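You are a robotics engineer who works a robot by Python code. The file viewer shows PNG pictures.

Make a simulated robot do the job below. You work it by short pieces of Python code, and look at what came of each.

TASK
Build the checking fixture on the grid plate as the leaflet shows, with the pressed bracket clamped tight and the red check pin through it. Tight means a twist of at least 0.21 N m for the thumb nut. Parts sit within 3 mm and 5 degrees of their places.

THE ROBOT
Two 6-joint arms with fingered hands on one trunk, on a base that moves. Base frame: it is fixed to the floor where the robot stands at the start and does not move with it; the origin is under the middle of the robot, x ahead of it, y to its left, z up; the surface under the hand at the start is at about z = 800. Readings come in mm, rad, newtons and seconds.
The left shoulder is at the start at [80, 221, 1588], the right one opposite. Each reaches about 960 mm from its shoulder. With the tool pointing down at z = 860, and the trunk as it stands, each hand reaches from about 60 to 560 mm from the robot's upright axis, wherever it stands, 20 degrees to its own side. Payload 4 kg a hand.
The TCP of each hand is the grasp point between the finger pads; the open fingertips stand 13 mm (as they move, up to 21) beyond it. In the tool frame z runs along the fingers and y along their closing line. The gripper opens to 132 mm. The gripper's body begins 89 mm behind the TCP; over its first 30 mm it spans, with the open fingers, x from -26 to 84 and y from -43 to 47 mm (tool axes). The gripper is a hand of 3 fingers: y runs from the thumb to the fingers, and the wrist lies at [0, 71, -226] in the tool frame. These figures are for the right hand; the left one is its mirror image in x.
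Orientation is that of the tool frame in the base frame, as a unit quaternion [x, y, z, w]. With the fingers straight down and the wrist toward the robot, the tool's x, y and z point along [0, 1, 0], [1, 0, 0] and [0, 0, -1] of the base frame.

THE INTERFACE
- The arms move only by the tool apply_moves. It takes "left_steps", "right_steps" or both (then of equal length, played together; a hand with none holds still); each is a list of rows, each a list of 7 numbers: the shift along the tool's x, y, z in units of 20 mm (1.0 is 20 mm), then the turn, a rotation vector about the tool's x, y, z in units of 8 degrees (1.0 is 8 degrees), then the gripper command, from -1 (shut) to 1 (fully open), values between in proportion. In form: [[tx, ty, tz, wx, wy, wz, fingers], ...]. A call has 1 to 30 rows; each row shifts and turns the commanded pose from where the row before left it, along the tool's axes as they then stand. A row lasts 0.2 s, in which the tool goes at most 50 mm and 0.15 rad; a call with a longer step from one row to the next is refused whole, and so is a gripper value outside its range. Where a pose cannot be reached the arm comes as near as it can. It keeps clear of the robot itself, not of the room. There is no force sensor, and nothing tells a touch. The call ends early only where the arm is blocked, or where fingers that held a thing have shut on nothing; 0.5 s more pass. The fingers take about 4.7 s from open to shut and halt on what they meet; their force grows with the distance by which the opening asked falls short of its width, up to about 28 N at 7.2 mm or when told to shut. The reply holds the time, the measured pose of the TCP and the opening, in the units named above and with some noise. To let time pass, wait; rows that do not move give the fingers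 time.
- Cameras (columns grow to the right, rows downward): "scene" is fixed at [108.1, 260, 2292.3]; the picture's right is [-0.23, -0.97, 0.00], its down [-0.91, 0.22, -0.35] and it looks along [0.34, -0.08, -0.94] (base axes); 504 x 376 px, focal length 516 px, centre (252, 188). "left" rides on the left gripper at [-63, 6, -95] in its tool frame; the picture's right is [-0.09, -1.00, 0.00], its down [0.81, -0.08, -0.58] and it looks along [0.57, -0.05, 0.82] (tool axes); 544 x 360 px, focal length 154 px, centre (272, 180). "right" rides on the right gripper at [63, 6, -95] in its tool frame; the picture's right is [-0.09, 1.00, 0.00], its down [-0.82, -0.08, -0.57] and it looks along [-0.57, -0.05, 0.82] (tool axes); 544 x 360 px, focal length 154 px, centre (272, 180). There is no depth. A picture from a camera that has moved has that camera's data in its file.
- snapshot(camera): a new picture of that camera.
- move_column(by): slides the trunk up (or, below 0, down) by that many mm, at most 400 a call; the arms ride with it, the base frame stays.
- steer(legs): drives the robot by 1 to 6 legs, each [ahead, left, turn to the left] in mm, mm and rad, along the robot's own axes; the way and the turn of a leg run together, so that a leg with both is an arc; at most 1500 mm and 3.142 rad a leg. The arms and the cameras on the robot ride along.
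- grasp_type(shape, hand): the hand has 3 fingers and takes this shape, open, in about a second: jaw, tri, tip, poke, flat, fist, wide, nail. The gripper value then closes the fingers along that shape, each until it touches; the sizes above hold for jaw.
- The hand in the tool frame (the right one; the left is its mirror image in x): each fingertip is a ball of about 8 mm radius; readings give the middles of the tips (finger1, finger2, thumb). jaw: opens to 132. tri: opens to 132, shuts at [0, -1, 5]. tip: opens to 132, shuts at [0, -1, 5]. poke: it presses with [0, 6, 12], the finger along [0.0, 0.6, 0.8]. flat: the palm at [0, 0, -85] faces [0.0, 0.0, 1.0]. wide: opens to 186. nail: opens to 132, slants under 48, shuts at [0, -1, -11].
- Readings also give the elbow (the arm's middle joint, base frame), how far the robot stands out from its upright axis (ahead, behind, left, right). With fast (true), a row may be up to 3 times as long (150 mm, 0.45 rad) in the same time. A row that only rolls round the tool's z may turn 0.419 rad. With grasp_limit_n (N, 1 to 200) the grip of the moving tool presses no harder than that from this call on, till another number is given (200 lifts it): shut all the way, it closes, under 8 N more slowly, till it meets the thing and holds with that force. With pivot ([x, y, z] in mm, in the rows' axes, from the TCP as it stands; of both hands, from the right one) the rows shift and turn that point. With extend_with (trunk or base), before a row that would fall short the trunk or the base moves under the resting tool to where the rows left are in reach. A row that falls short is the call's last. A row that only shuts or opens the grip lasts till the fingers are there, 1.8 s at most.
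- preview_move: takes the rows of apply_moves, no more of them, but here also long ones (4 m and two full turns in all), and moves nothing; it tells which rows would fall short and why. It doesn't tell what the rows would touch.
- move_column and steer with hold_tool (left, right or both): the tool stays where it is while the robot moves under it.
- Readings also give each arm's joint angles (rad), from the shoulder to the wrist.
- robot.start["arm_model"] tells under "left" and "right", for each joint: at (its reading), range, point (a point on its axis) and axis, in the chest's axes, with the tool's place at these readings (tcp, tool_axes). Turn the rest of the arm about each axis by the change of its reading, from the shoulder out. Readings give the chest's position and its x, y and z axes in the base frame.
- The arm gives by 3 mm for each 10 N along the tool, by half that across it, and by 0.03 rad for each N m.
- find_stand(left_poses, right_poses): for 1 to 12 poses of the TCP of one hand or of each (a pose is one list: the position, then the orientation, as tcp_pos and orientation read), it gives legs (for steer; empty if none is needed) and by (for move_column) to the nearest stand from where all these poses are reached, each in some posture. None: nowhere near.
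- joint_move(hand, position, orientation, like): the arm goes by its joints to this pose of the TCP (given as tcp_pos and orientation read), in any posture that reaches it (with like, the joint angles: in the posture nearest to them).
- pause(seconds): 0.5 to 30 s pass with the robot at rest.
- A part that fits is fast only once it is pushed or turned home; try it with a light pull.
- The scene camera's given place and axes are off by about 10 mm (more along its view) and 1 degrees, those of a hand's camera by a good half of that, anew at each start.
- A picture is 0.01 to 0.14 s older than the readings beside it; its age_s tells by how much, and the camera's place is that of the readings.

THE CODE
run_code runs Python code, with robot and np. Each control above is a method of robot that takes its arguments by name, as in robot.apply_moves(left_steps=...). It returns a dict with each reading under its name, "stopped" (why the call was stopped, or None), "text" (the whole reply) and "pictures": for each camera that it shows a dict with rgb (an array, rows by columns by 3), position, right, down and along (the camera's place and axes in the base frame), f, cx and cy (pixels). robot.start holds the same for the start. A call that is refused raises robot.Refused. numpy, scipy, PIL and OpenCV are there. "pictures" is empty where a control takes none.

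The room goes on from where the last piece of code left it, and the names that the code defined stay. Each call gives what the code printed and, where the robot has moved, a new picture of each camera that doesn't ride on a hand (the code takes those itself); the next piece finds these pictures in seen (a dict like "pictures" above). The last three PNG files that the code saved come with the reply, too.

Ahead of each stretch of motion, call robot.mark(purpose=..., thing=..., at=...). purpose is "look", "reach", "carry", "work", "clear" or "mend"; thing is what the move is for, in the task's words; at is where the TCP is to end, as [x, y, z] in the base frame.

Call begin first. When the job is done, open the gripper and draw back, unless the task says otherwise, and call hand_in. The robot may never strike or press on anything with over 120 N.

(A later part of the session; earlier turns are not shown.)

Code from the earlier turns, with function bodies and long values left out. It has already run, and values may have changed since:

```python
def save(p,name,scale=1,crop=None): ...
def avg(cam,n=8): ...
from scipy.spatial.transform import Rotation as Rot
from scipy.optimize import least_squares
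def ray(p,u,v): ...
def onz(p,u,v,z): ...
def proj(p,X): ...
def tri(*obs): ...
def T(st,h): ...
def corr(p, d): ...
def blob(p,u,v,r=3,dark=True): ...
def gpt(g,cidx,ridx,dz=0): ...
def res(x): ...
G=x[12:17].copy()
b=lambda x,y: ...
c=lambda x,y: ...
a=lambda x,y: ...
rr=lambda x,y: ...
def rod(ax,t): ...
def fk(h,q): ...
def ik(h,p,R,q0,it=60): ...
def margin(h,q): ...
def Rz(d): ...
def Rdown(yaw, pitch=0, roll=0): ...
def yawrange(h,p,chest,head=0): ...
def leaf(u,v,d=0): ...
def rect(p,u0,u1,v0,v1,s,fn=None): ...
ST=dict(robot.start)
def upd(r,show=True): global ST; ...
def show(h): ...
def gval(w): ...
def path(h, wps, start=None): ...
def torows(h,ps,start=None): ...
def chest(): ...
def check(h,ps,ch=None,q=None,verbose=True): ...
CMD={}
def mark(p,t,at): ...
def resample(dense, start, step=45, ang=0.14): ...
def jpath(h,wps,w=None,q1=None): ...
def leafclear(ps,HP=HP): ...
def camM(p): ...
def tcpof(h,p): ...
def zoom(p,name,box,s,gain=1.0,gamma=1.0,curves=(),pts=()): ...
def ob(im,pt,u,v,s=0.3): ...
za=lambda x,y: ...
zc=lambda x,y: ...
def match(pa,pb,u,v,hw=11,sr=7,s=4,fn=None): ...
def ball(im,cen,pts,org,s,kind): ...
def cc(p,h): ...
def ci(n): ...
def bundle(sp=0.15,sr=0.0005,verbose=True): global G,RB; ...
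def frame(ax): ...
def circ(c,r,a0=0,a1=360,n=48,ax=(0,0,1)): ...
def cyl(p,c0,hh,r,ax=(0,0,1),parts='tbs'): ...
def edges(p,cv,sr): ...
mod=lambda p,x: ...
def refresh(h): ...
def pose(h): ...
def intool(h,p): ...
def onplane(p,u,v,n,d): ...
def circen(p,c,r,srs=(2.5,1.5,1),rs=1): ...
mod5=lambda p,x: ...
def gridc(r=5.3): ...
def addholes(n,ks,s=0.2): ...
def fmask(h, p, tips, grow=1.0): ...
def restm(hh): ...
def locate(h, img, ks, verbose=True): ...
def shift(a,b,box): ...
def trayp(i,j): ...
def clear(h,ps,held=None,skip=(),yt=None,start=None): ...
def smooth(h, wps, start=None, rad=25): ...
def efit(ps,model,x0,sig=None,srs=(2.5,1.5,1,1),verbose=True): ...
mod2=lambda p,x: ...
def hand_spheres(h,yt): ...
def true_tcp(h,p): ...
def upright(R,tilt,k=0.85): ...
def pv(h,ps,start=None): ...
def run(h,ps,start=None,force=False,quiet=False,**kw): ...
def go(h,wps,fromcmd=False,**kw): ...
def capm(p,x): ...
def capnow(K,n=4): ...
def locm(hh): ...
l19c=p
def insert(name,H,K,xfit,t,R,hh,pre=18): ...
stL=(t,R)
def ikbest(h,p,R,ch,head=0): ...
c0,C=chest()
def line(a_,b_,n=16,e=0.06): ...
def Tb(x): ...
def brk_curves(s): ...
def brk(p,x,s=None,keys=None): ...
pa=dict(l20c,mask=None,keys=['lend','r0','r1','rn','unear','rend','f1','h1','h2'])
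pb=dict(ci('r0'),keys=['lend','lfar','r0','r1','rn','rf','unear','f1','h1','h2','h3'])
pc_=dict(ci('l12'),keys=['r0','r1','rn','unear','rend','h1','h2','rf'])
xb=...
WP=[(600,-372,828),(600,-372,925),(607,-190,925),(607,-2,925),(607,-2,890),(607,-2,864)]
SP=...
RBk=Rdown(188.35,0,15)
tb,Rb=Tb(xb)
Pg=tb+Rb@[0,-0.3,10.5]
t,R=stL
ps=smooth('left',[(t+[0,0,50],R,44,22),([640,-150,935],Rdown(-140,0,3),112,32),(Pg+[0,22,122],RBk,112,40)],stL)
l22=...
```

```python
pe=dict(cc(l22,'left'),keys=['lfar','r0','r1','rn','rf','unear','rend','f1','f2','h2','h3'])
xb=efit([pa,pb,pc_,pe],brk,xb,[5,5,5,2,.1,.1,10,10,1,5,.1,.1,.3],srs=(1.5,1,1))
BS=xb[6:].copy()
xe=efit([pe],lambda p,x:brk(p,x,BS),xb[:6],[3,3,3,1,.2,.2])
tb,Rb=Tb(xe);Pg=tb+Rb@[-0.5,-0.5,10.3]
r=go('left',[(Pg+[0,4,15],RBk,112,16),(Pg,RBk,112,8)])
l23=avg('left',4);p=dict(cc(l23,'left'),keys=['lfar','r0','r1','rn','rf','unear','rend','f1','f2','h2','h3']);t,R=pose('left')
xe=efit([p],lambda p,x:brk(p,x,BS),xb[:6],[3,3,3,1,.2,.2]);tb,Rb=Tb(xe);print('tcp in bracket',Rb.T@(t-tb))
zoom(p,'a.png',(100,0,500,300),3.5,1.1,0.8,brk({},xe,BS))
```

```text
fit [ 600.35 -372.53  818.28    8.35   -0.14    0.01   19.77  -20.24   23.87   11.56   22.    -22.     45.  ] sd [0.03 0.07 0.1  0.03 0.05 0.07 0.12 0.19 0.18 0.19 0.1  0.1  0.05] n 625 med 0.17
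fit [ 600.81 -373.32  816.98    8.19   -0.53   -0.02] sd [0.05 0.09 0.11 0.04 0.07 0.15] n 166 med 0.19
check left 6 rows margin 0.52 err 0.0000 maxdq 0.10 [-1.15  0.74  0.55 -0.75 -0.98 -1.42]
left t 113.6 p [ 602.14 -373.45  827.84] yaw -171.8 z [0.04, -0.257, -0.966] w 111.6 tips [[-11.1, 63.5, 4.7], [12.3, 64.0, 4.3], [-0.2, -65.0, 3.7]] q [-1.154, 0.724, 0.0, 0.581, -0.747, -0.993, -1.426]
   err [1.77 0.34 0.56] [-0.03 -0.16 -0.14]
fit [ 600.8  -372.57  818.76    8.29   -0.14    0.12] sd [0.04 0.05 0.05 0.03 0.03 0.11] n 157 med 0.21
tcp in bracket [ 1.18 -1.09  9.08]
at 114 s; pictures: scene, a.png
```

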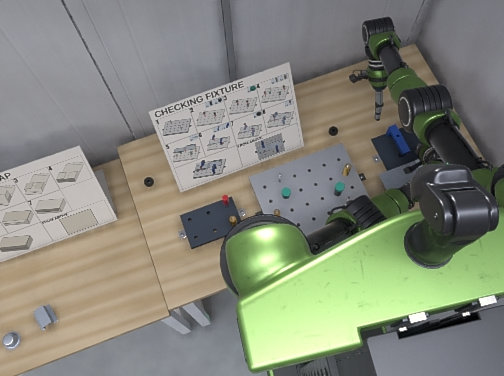

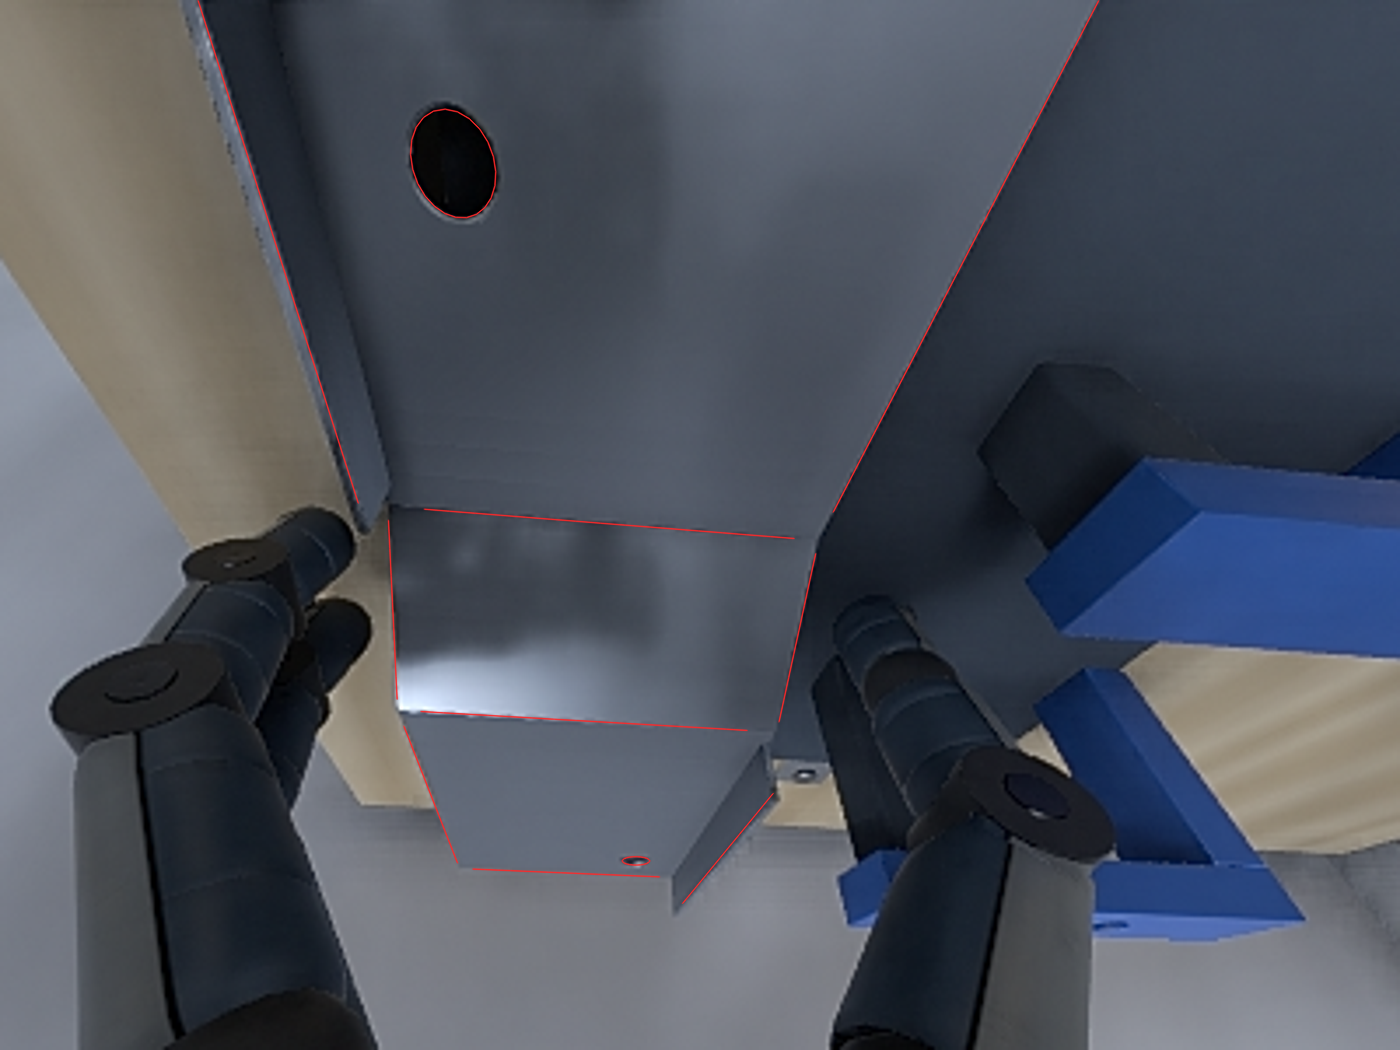

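```python
KB=['lfar','r0','r1','rn','rf','unear','rend','f2','h2','h3']
def brknow(x0,sig=(5,5,5,3,3,3),srs=(4,2,1,1),K=None,keys=KB):
    im_=avg('left',4)
    if K: p,t,R=locate('left',im_,K)
    else: p=cc(im_,'left');t,R=tcpof('left',im_)
    p['keys']=keys;p['mask']=fmask('left',im_,ST['left_fingertips'])
    if isinstance(x0,tuple):
        tb=t+R@x0[0];Rb=R@x0[1];e=Rot.from_matrix(Rb).as_euler('xyz',degrees=True);x0=np.r_[tb,e[2],e[0],e[1]]
    xx=efit([p],lambda p,x:brk(p,x,BS),x0,sig,srs=srs);tb,Rb=Tb(xx)
    return p,t,R,xx,(R.T@(tb-t),R.T@Rb)
Pg=Pg+[-1.3,0,0.5]
r=go('left',[(Pg,RBk,100,8),(None,None,0)],fromcmd=True,grasp_limit_n=20)
p,t,R,xe,inh=brknow(xe)
if 80<ST['left_width']<92:
    mark('carry','pressed bracket',gpt(G,2.5,1.5,44))
    r=go('left',[(Pg+[0,0,18],RBk,0,6)],fromcmd=True)
    p,t,R,xe,inh=brknow(inh)
zoom(p,'a.png',(100,0,500,300),3.5,1.1,0.8,brk({},xe,BS))
```

```text
check left 2 rows margin 0.54 err 0.0001 maxdq 0.01 [-1.15  0.73  0.57 -0.74 -0.99 -1.42]
left t 116.4 p [ 598.78 -373.86  828.12] yaw -171.7 z [0.041, -0.258, -0.965] w 68.1 tips [[-11.3, 43.8, 3.9], [12.5, 42.7, 4.4], [-0.4, -43.7, 3.9]] q [-1.157, 0.712, 0.0, 0.604, -0.742, -1.004, -1.431]
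   err [-0.29 -0.07  0.34] [-0.14 -0.24 -0.05]
fit [ 598.92 -372.88  819.1     6.04   -1.28    4.83] sd [0.13 0.1  0.14 0.09 0.08 0.26] n 57 med 0.20
at 116 s; pictures: scene, a.png
```

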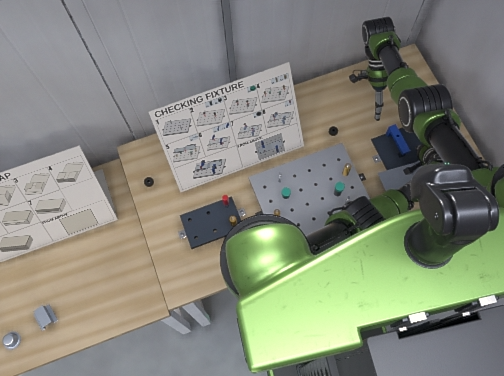

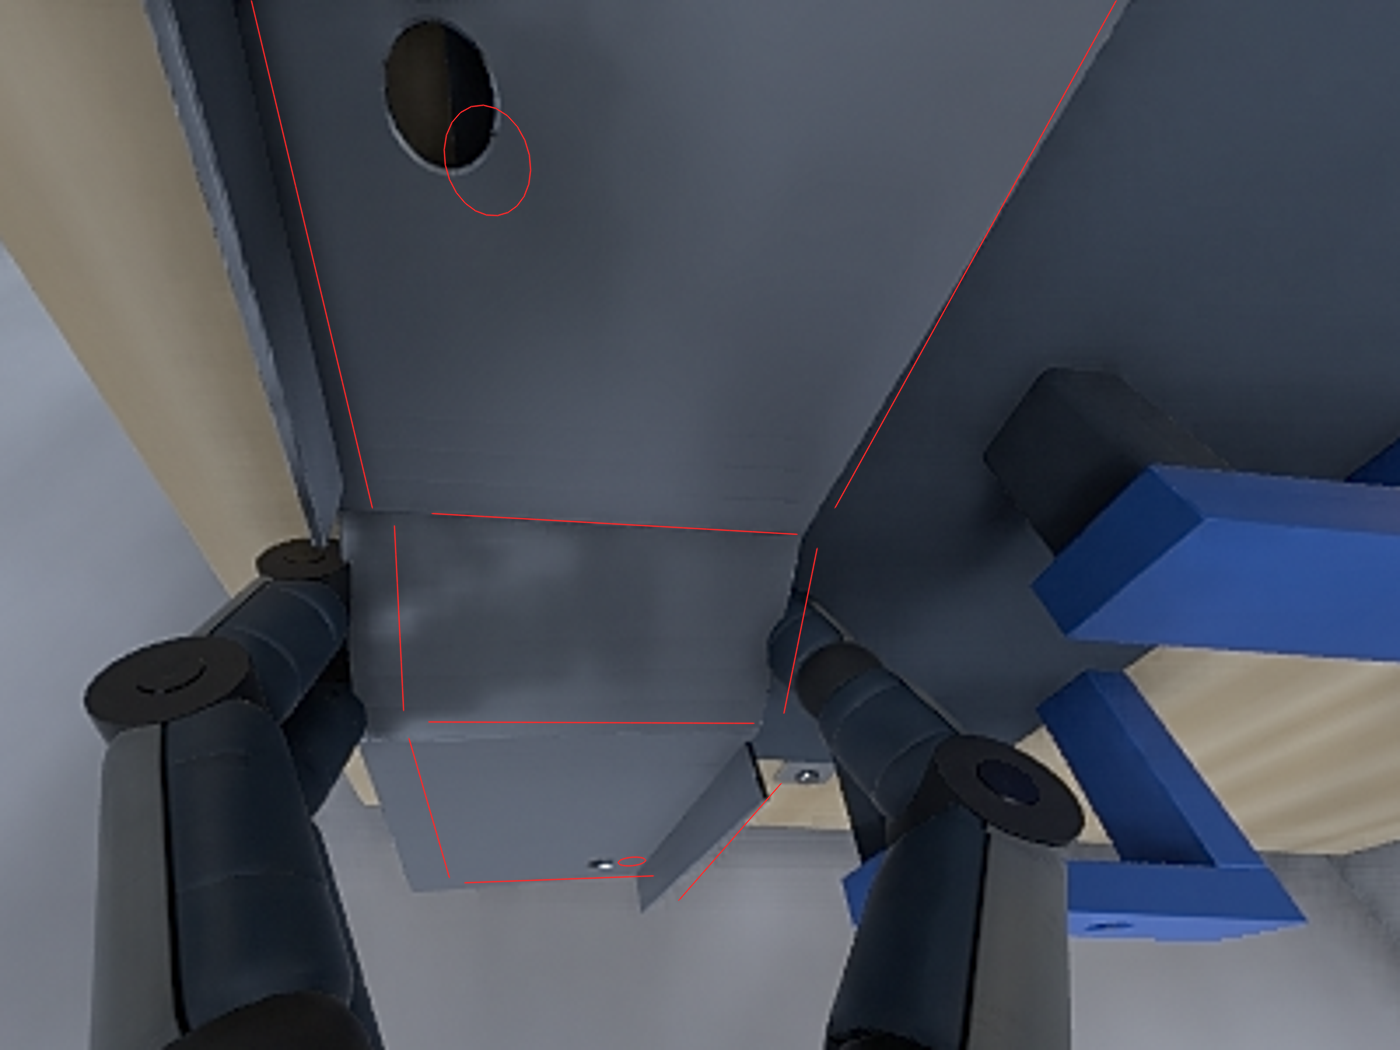

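```python
mp=np.array([[-25,75,0],[-45,19.8,0],[45,19.8,0],[-45,-20.2,23.9],[45,-20.2,23.9],[-45,-145,23.9],[25,-125,23.9]]);uv=np.array([(441,93),(342,509),(801,536),(362,742),(762,728),(413,891),(601,864)])/3.5+[100,0]
s=least_squares(lambda x:(proj(p,Tb(x)[0]+mp@Tb(x)[1].T)-uv).ravel(),xe);print(s.x,s.fun)
p,t,R,xe,inh=brknow(s.x,srs=(2,1,1))
for P_ in ([-45,13,3],[-45,-10,17],[45,0,11]): print(inh[0]+inh[1]@P_)
zoom(p,'a.png',(160,120,400,270),6.5,1.5,0.7,brk({},xe,BS))
r1=avg('right',4);zoom(cc(r1,'right'),'b.png',(0,0,544,360),3,1.0,0.8,brk({},xe,BS))
```

```text
[ 591.55 -367.83  825.95    3.31    0.21    8.32] [ 0.48  0.66 -0.97 -0.19  0.99 -0.67 -1.27 -0.38  0.09  0.    0.21  0.44  0.57 -0.52]
fit [ 591.33 -368.08  826.05    3.19    0.1     8.22] sd [0.04 0.04 0.07 0.03 0.04 0.12] n 120 med 0.16
[-20.86  49.29 -13.47]
[  5.06  49.29 -20.76]
[ -2.   -39.39  -2.85]
at 116 s; pictures: a.png, b.png
```

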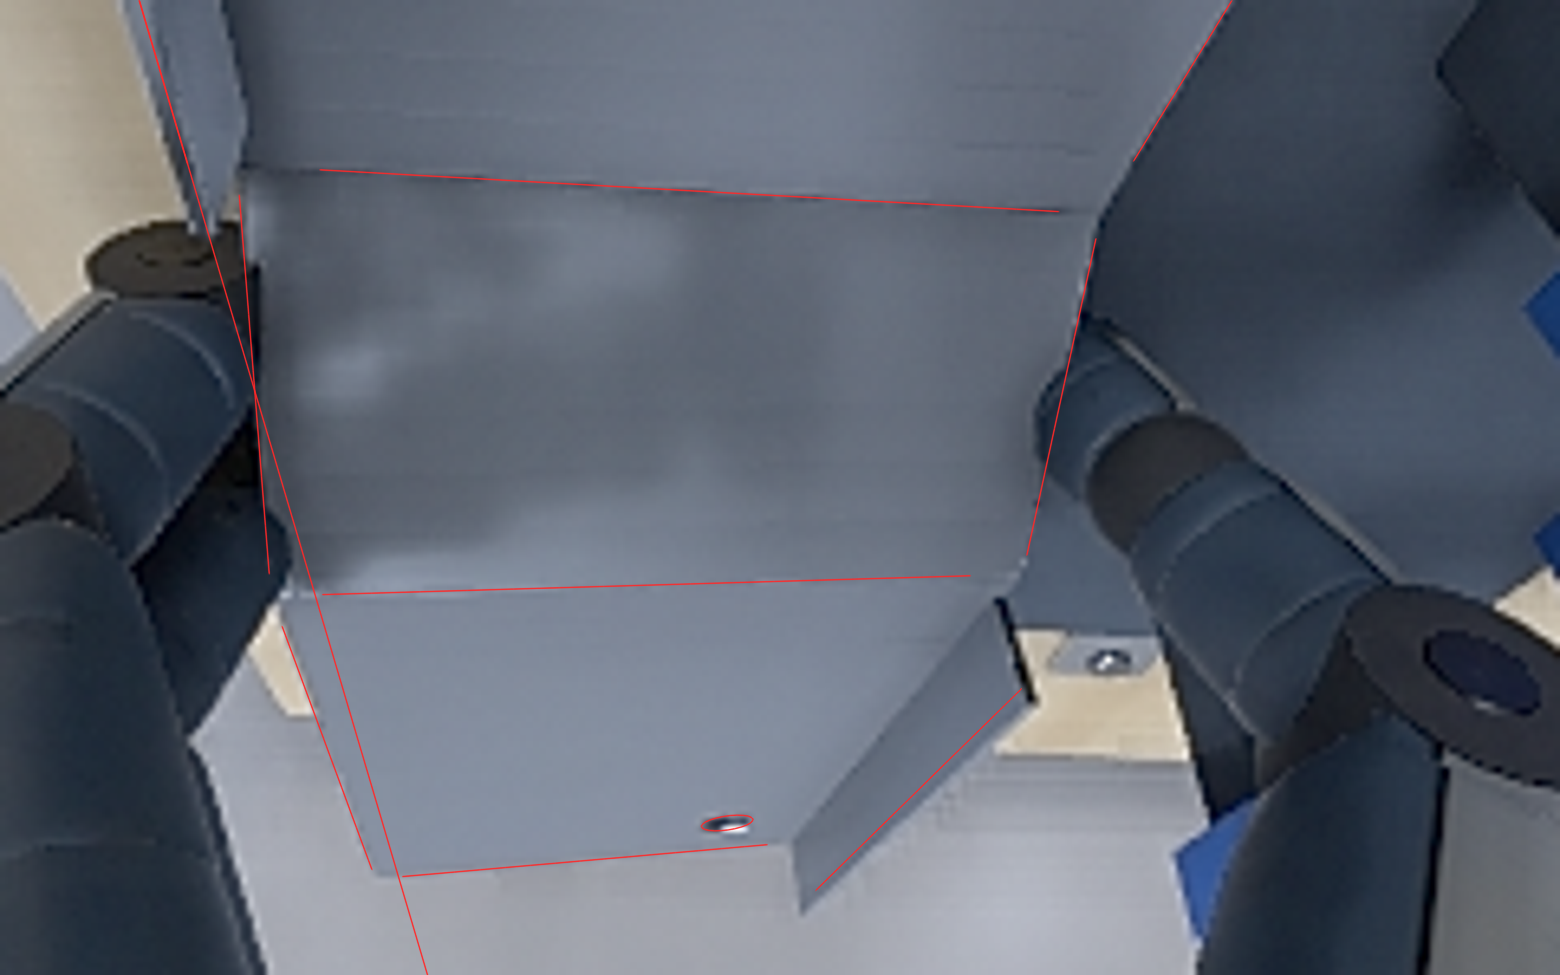

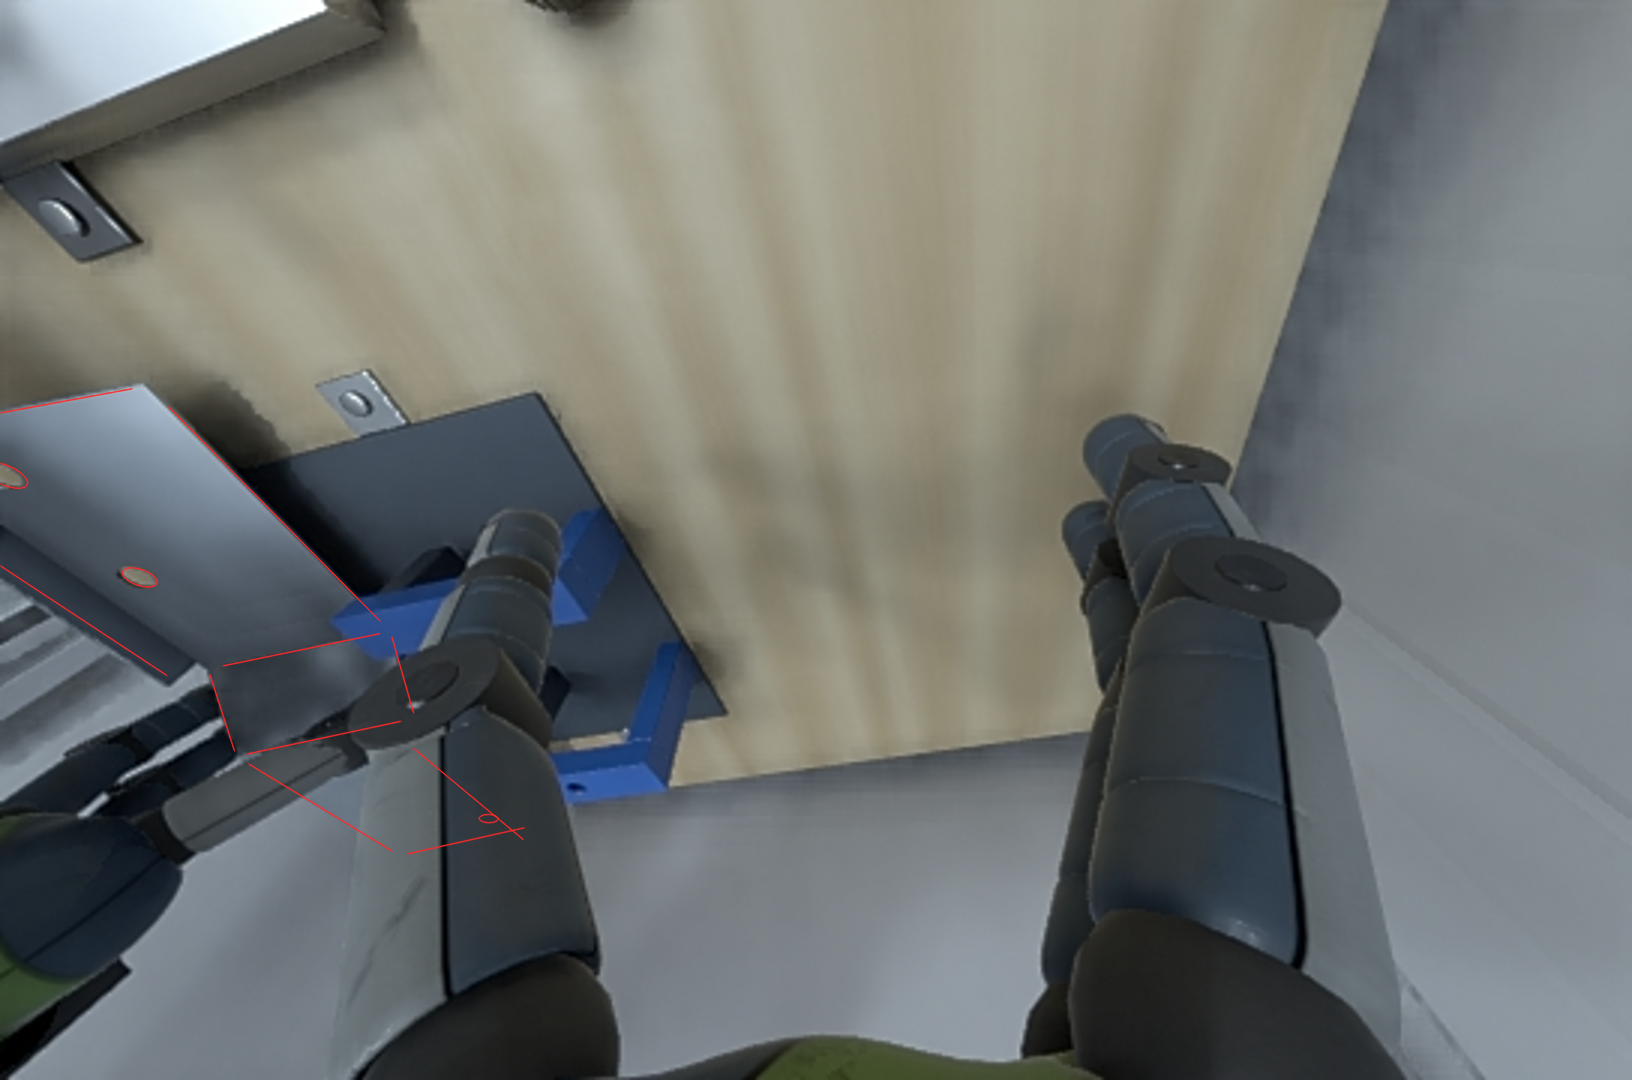

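```python
def hand_for(tb,Rb,inh):
    R=Rb@inh[1].T;return np.array(tb,float)-R@inh[0],R
YAW=np.degrees(G[3])
mark('carry','pressed bracket',hand_for(gpt(G,2.5,1.5,34.7),Rz(YAW),inh)[0])
inh0=inh
t1,R1=hand_for([590,-366,856],Rz(YAW),inh)
r=go('left',[(t+[0,0,8],R,0,5),(t1,R1,0,7)])
p,t,R,xe,inh=brknow(inh);print(inh[0]-inh0[0],np.degrees(Rot.from_matrix(inh[1]@inh0[1].T).as_rotvec()))
zoom(p,'a.png',(0,0,544,360),2.5,1.2,0.8,brk(p,xe,BS))
```

```text
check left 6 rows margin 0.58 err 0.0000 maxdq 0.04 [-1.21  0.66  0.76 -0.89 -1.16 -1.34]
left t 118.3 p [ 599.26 -370.38  860.48] yaw -166.9 z [0.193, -0.234, -0.953] w 68.1 tips [[-11.3, 43.8, 3.9], [12.5, 42.7, 4.4], [-0.4, -43.7, 3.9]] q [-1.216, 0.654, 0.0, 0.768, -0.881, -1.173, -1.354]
   err [1.69 0.77 1.39] [ 0.16  0.36 -0.29]
fit [ 591.54 -364.84  857.9     8.02    0.65    0.74] sd [0.04 0.04 0.06 0.03 0.04 0.1 ] n 128 med 0.19
[-0.24  0.02 -0.54] [-0.35 -0.48 -0.09]
at 118 s; pictures: scene, a.png
```

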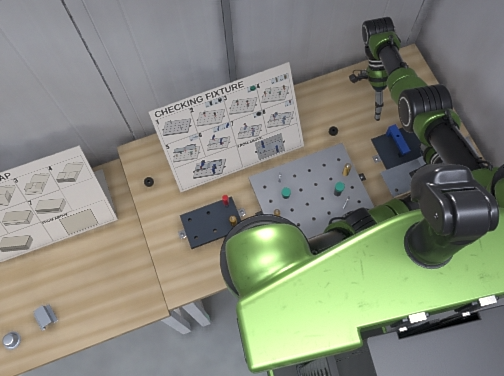

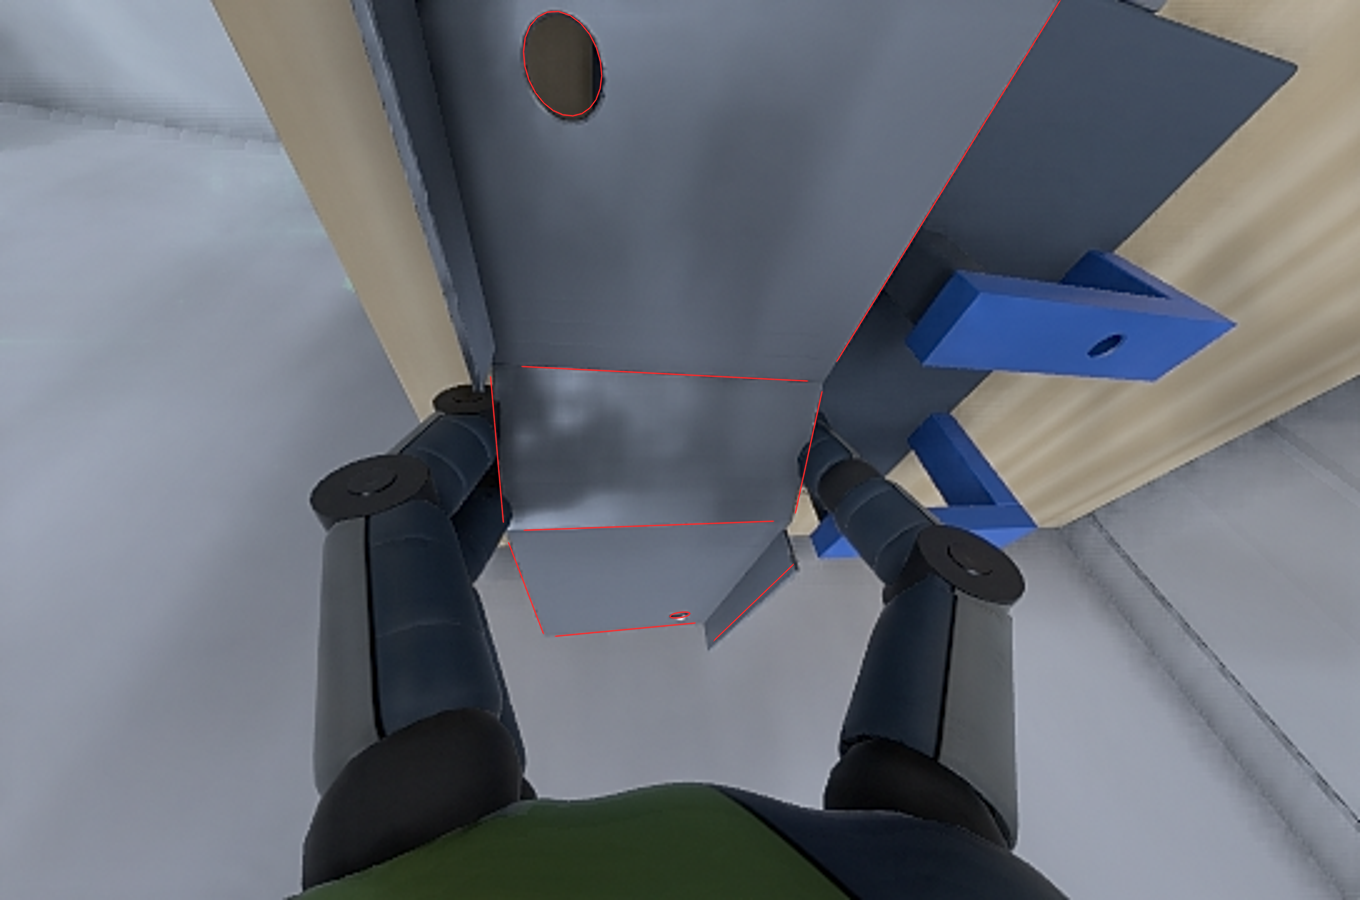

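```python
BT=gpt(G,2.5,1.5,34.7);inh1=inh
hf=lambda p_:hand_for(p_,Rz(YAW),inh)
ps=smooth('left',[(*hf([596,-345,922]),0,18),(*hf([612,-160,930]),0,30),(*hf(BT+[3,-20,72]),0,30),(*hf(BT+[0,0,48]),0,18),(*hf(BT+[0,0,27]),0,10)],rad=30)
bp=np.array([[x_,y_,np.interp(y_,[-20,20],[23,-1])] for x_ in np.linspace(-45,45,10) for y_ in np.linspace(-145,145,30)])
held=np.c_[inh[0]+bp@inh[1].T,np.full(len(bp),1.5)]
if clear('left',ps,held,yt=43.5)>5:
    run('left',ps)
    p,t,R,xe,inh=brknow(inh);print(inh[0]-inh1[0],np.degrees(Rot.from_matrix(inh[1]@inh1[1].T).as_rotvec()))
    zoom(p,'a.png',(0,0,544,360),3,1.2,0.8,brk(p,xe,BS)+gridc())
```

```text
clear {'locS': 9.2, 'locT': 8.2, 'stud1': 23.7, 'stud2': 12.7}
check left 18 rows margin 0.49 err 0.0000 maxdq 0.13 [-0.7  -0.24  2.01 -0.57 -1.07 -2.03]
left t 123.1 p [613.56  -7.65 883.03] yaw -166.7 z [0.208, -0.243, -0.947] w 68.1 tips [[-11.3, 43.8, 3.9], [12.5, 42.7, 4.4], [-0.4, -43.7, 3.9]] q [-0.719, -0.243, 0.0, 2.016, -0.581, -1.077, -2.011]
   err [-1.14  0.38 -1.41] [-0.04 -0.02 -0.13]
fit [606.05  -2.46 880.1    8.03  -0.11  -0.22] sd [0.04 0.04 0.05 0.03 0.03 0.1 ] n 124 med 0.16
[ 0.27 -0.08  0.29] [0.16 0.09 0.13]
at 123 s; pictures: scene, a.png
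```

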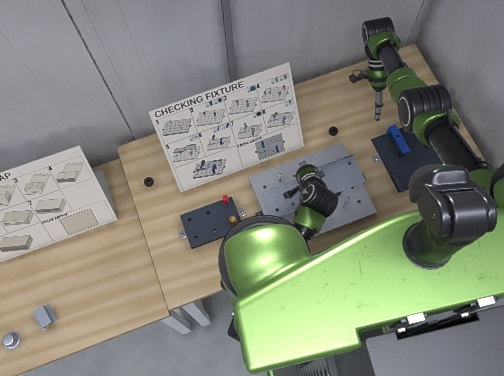

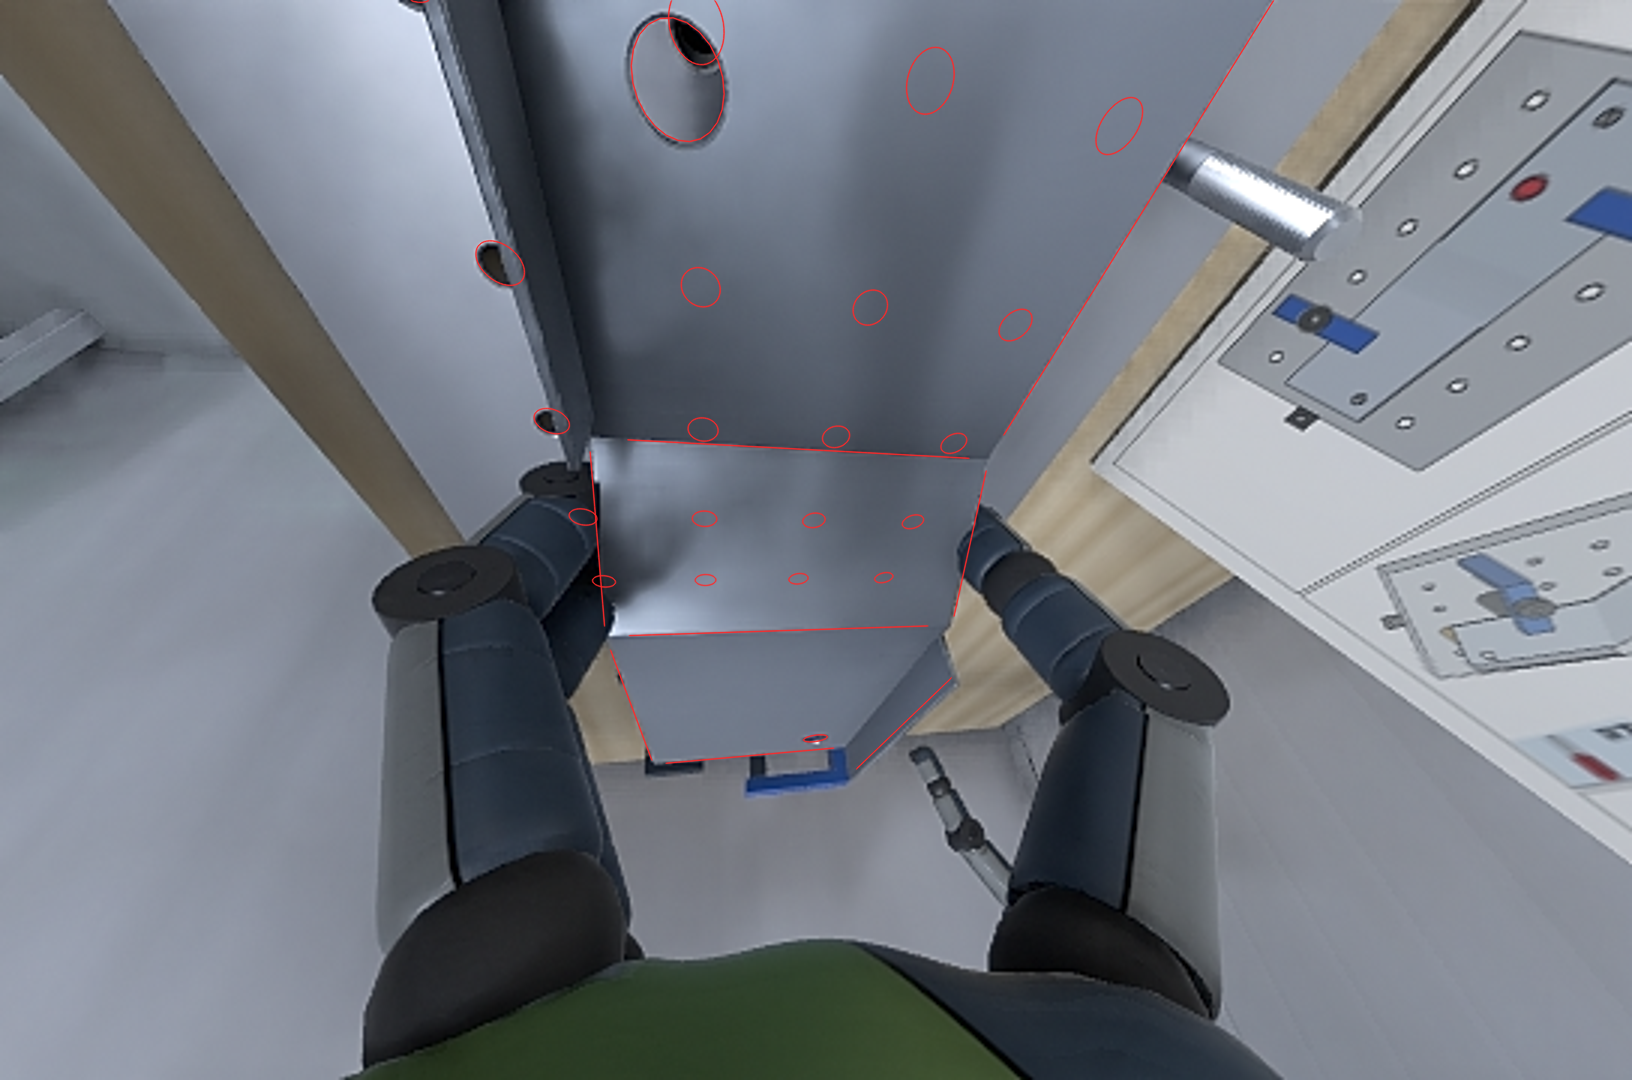

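```python
def gp(x_,y_,z_=0): return np.r_[G[:3]]+Rz(YAW)@[x_,y_,z_]
def platem(p,x):
    cs=[line(gp(-125,80,.7),gp(-125,-60,.7),20),line(gp(125,70,.7),gp(125,-50,.7),20),circ(gpt(G,2,3),5.4,100,280,12),circ(gpt(G,3,3),5.4,100,280,12),circ(gpt(G,1,2),5.4,200,270,8)]+cyl(p,gpt(G,1,0,38),28,4,parts='s')
    return [(c__-G[:3])@Rz(x[3]).T+G[:3]+x[:3] for c__ in cs]
xp=efit([p],platem,[0,0,0,0],[.8,.8,.8,.15])
s1=cc(avg('scene',12),'scene');tb,Rb=Tb(xe)
for P_,k in (([-25,125,0],(0,2)),([-25,75,0],(1,2)),([25,-125,24.5],(5,1))):
    X=tb+Rb@P_;print('hole',onz(s1,*blob(s1,*proj(s1,X),r=2.5),X[2])-gpt(G,*k),'hand cam',X-gpt(G,*k)-xp[:3])
for k in [(0,0),(0,3),(1,3),(5,3),(2,0)]:
    X=gpt(G,*k);print(k,onz(s1,*blob(s1,*proj(s1,X),r=2.5),X[2])-X)
zoom(s1,'a.png',(245,135,385,255),9,1.2,0.8,[],[gpt(G,0,2,60),gpt(G,1,2,60),gpt(G,5,1,85)])
print('pin top',[(z_,proj(l19c,np.r_[trayp(0,2),818+44.7+z_])*2.5) for z_ in (14,16,18)])
```

```text
fit [ 0.86 -0.52 -0.13 -0.1 ] sd [0.05 0.03 0.07 0.03] n 86 med 0.15
hole [-1.23  0.38 59.77] hand cam [-1.33  0.78 59.9 ]
hole [-2.07  0.58 59.86] hand cam [-1.52  0.75 59.99]
hole [-2.71  0.4  84.92] hand cam [-2.38  0.47 85.05]
(0, 0) [-0.09 -0.1  -0.  ]
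(0, 3) [  2.63 -12.28  -0.  ]
(1, 3) [-3.27  4.15 -0.  ]
(5, 3) [ 0.01  0.21 -0.  ]
(2, 0) [-0.72 -4.73 -0.  ]
pin top [(14, array([1215.89,  232.67])), (16, array([1226.57,  233.8 ])), (18, array([1237.69,  234.98]))]
at 123 s; pictures: a.png
```

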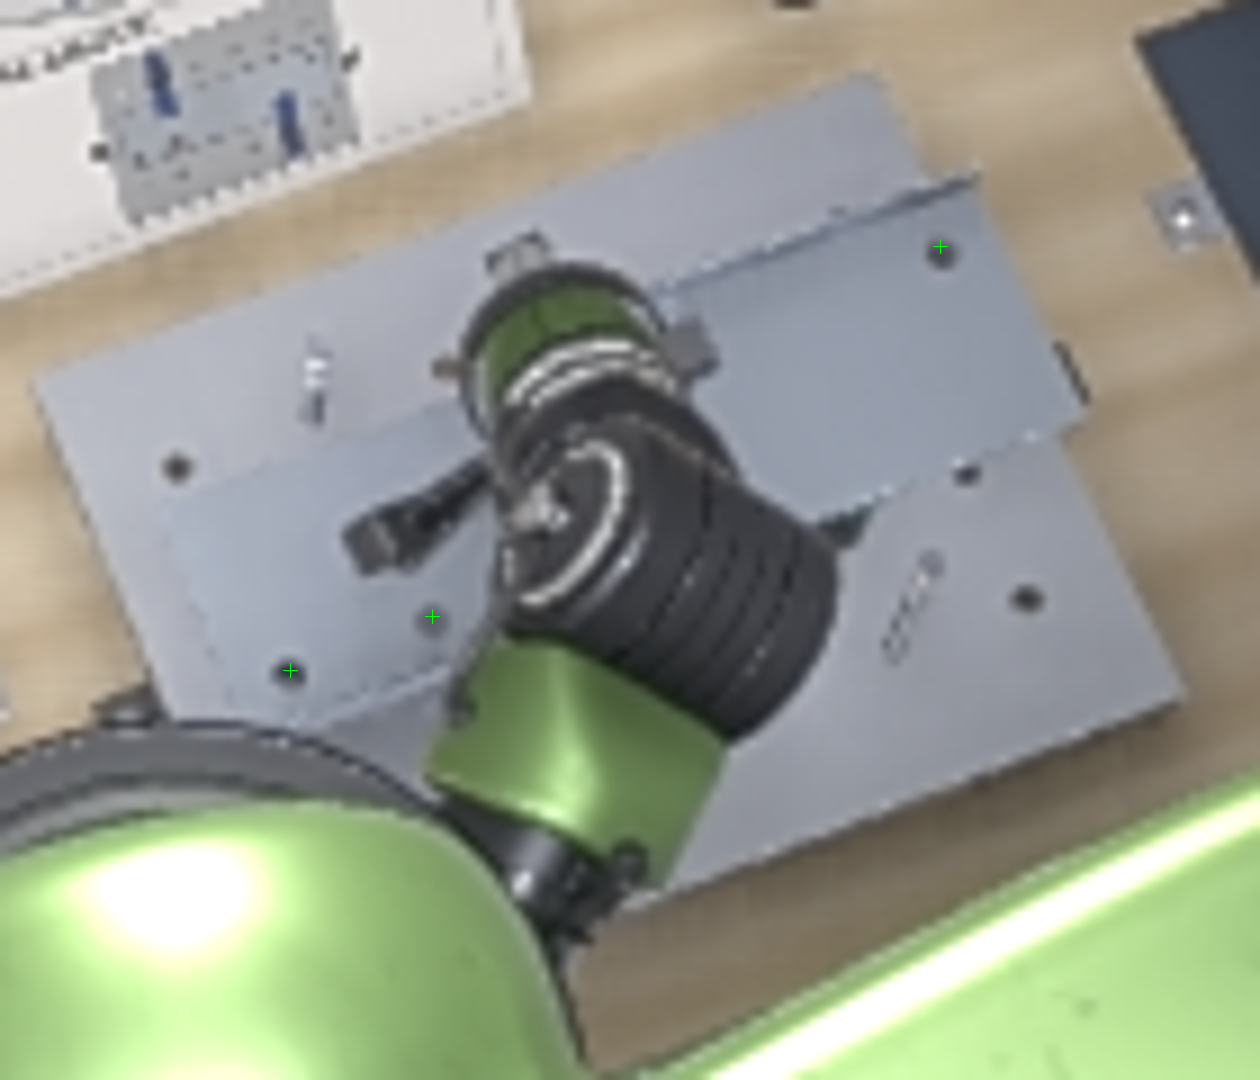

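```python
def brkstate():
    global inh
    p,t,R,xe,inh=brknow(inh,srs=(3,1.5,1));xp=efit([p],platem,[0,0,0,0],[.8,.8,.8,.15],verbose=False)
    tb,Rb=Tb(xe);tb=tb-xp[:3];Rb=Rz(-xp[3])@Rb
    e1=tb+Rb@[-25,125,0]-gpt(G,0,2,34.7);e3=tb+Rb@[25,-125,24.5]-gpt(G,5,1,59.4)
    print('left hole',e1,'right hole',e3,'act-cmd',t-xp[:3]-CMD['left'][0]);return p,t-xp[:3],Rz(-xp[3])@R,xe,e1,e3
CMD['left']=(t-xp[:3],Rz(-xp[3])@R)
t1,R1=hand_for(BT,Rz(YAW+0.05),inh)
go('left',[(t1+[0,0,18],R1,0,4)],fromcmd=True,quiet=True)
p,t,R,xe,e1,e3=brkstate()
if max(np.hypot(*e1[:2]),np.hypot(*e3[:2]))<2:
    t1=CMD['left'][0]-(e1+e3)/2*[.8,.8,1]
    go('left',[(t1+[0,0,15],R1,0,3),(t1+[0,0,6],R1,0,3)],fromcmd=True,quiet=True)
    p,t,R,xe,e1,e3=brkstate()
    if max(e1[2],e3[2])<8.5:
        t1=CMD['left'][0]-(e1+e3)/2*[.5,.5,1]
        go('left',[(t1+[0,0,-1],R1,0,2.5)],fromcmd=True,quiet=True)
        p,t,R,xe,e1,e3=brkstate()
zoom(p,'a.png',(130,0,480,290),4,1.2,0.8,brk(p,xe,BS))
```

```text
fit [606.77  -3.31 873.87   8.55  -0.12  -0.16] sd [0.04 0.04 0.05 0.03 0.03 0.1 ] n 125 med 0.15
left hole [-1.32 -1.4  18.48] right hole [-0.08 -0.89 18.93] act-cmd [-0.64 -1.11  0.86]
fit [608.43  -3.02 860.05   8.36   0.94   0.14] sd [0.04 0.04 0.06 0.03 0.04 0.11] n 126 med 0.20
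left hole [ 0.02 -0.4   8.57] right hole [ 1.05 -0.43  4.13] act-cmd [-0.13 -1.25  1.04]
at 125 s; pictures: scene, a.png
```

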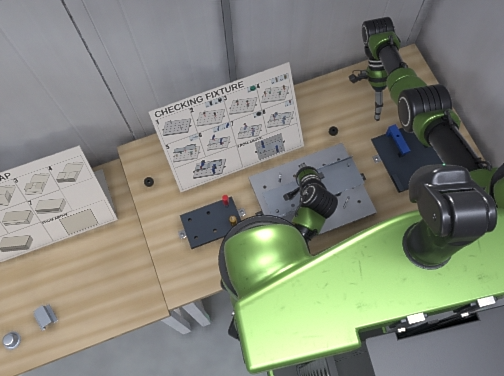

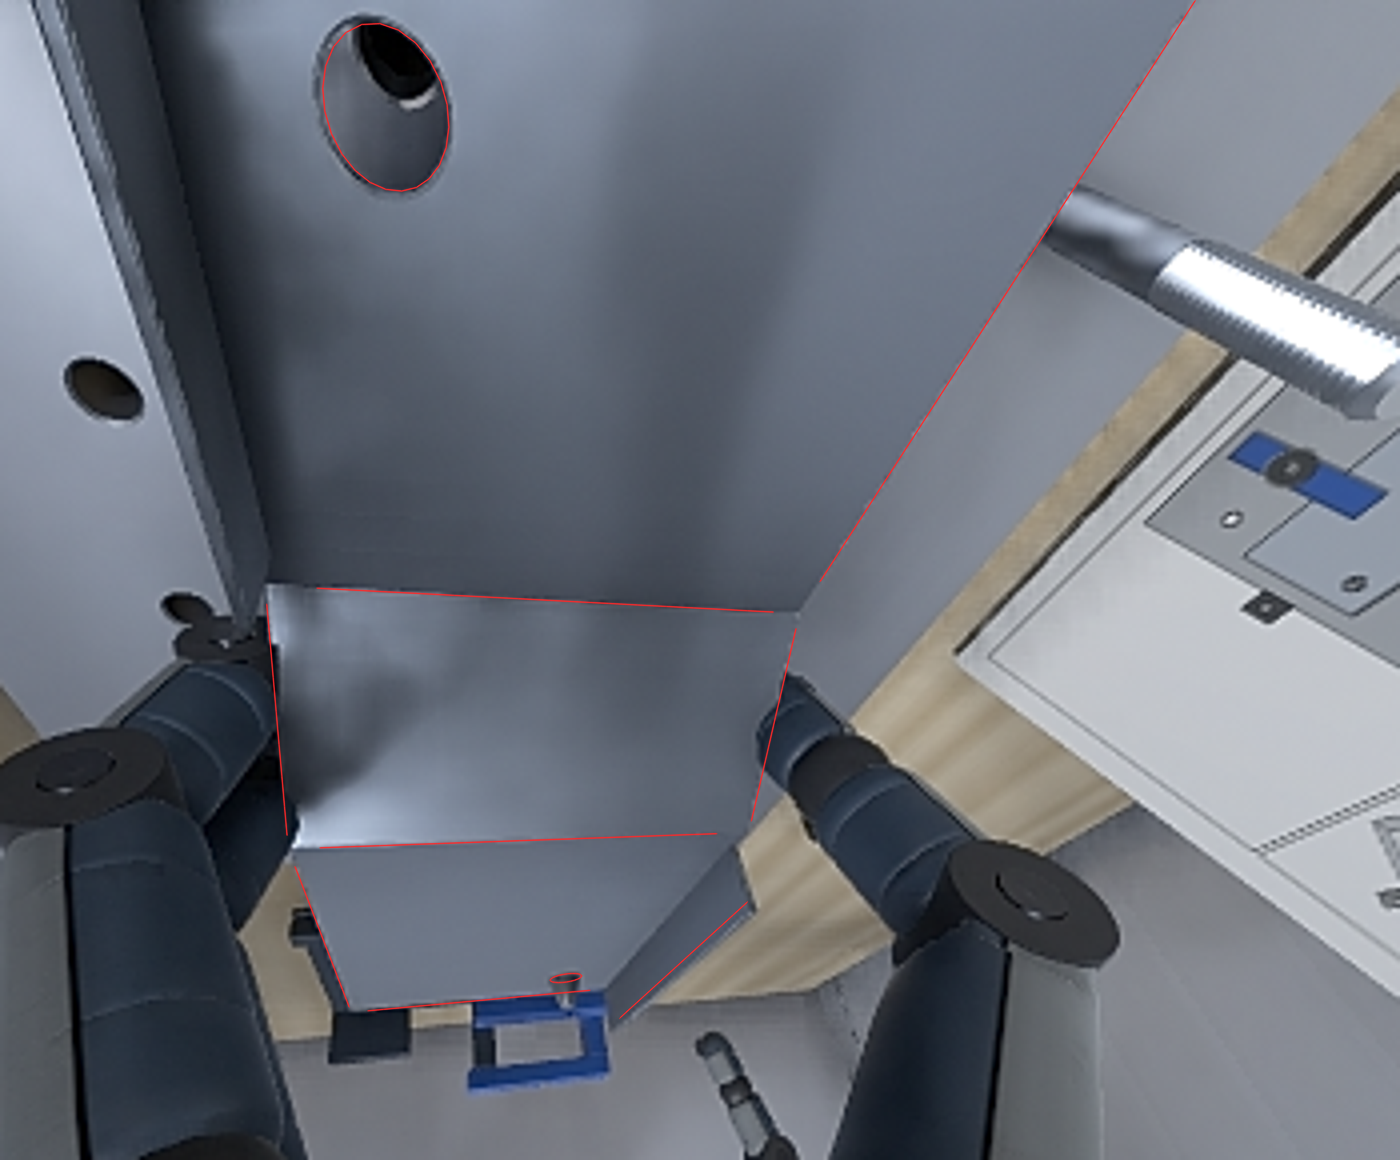

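```python
t1=CMD['left'][0]+[-0.4,0.7,-6.3]
go('left',[(t1+[0,0,-1],R1,0,2.5)],fromcmd=True,quiet=True)
p,t,R,xe,e1,e3=brkstate()
zoom(p,'a.png',(130,0,480,290),4,1.2,0.8,brk(p,xe,BS))
s1=cc(avg('scene',12),'scene');zoom(s1,'b.png',(245,135,385,255),8,1.2,0.8)
```

```text
fit [606.83  -1.54 855.94   8.1   -0.19   0.45] sd [0.04 0.04 0.06 0.03 0.04 0.1 ] n 126 med 0.18
left hole [0.07 0.42 2.05] right hole [0.07 0.46 2.27] act-cmd [ 0.1  -1.27  3.05]
at 126 s; pictures: scene, a.png, b.png
```

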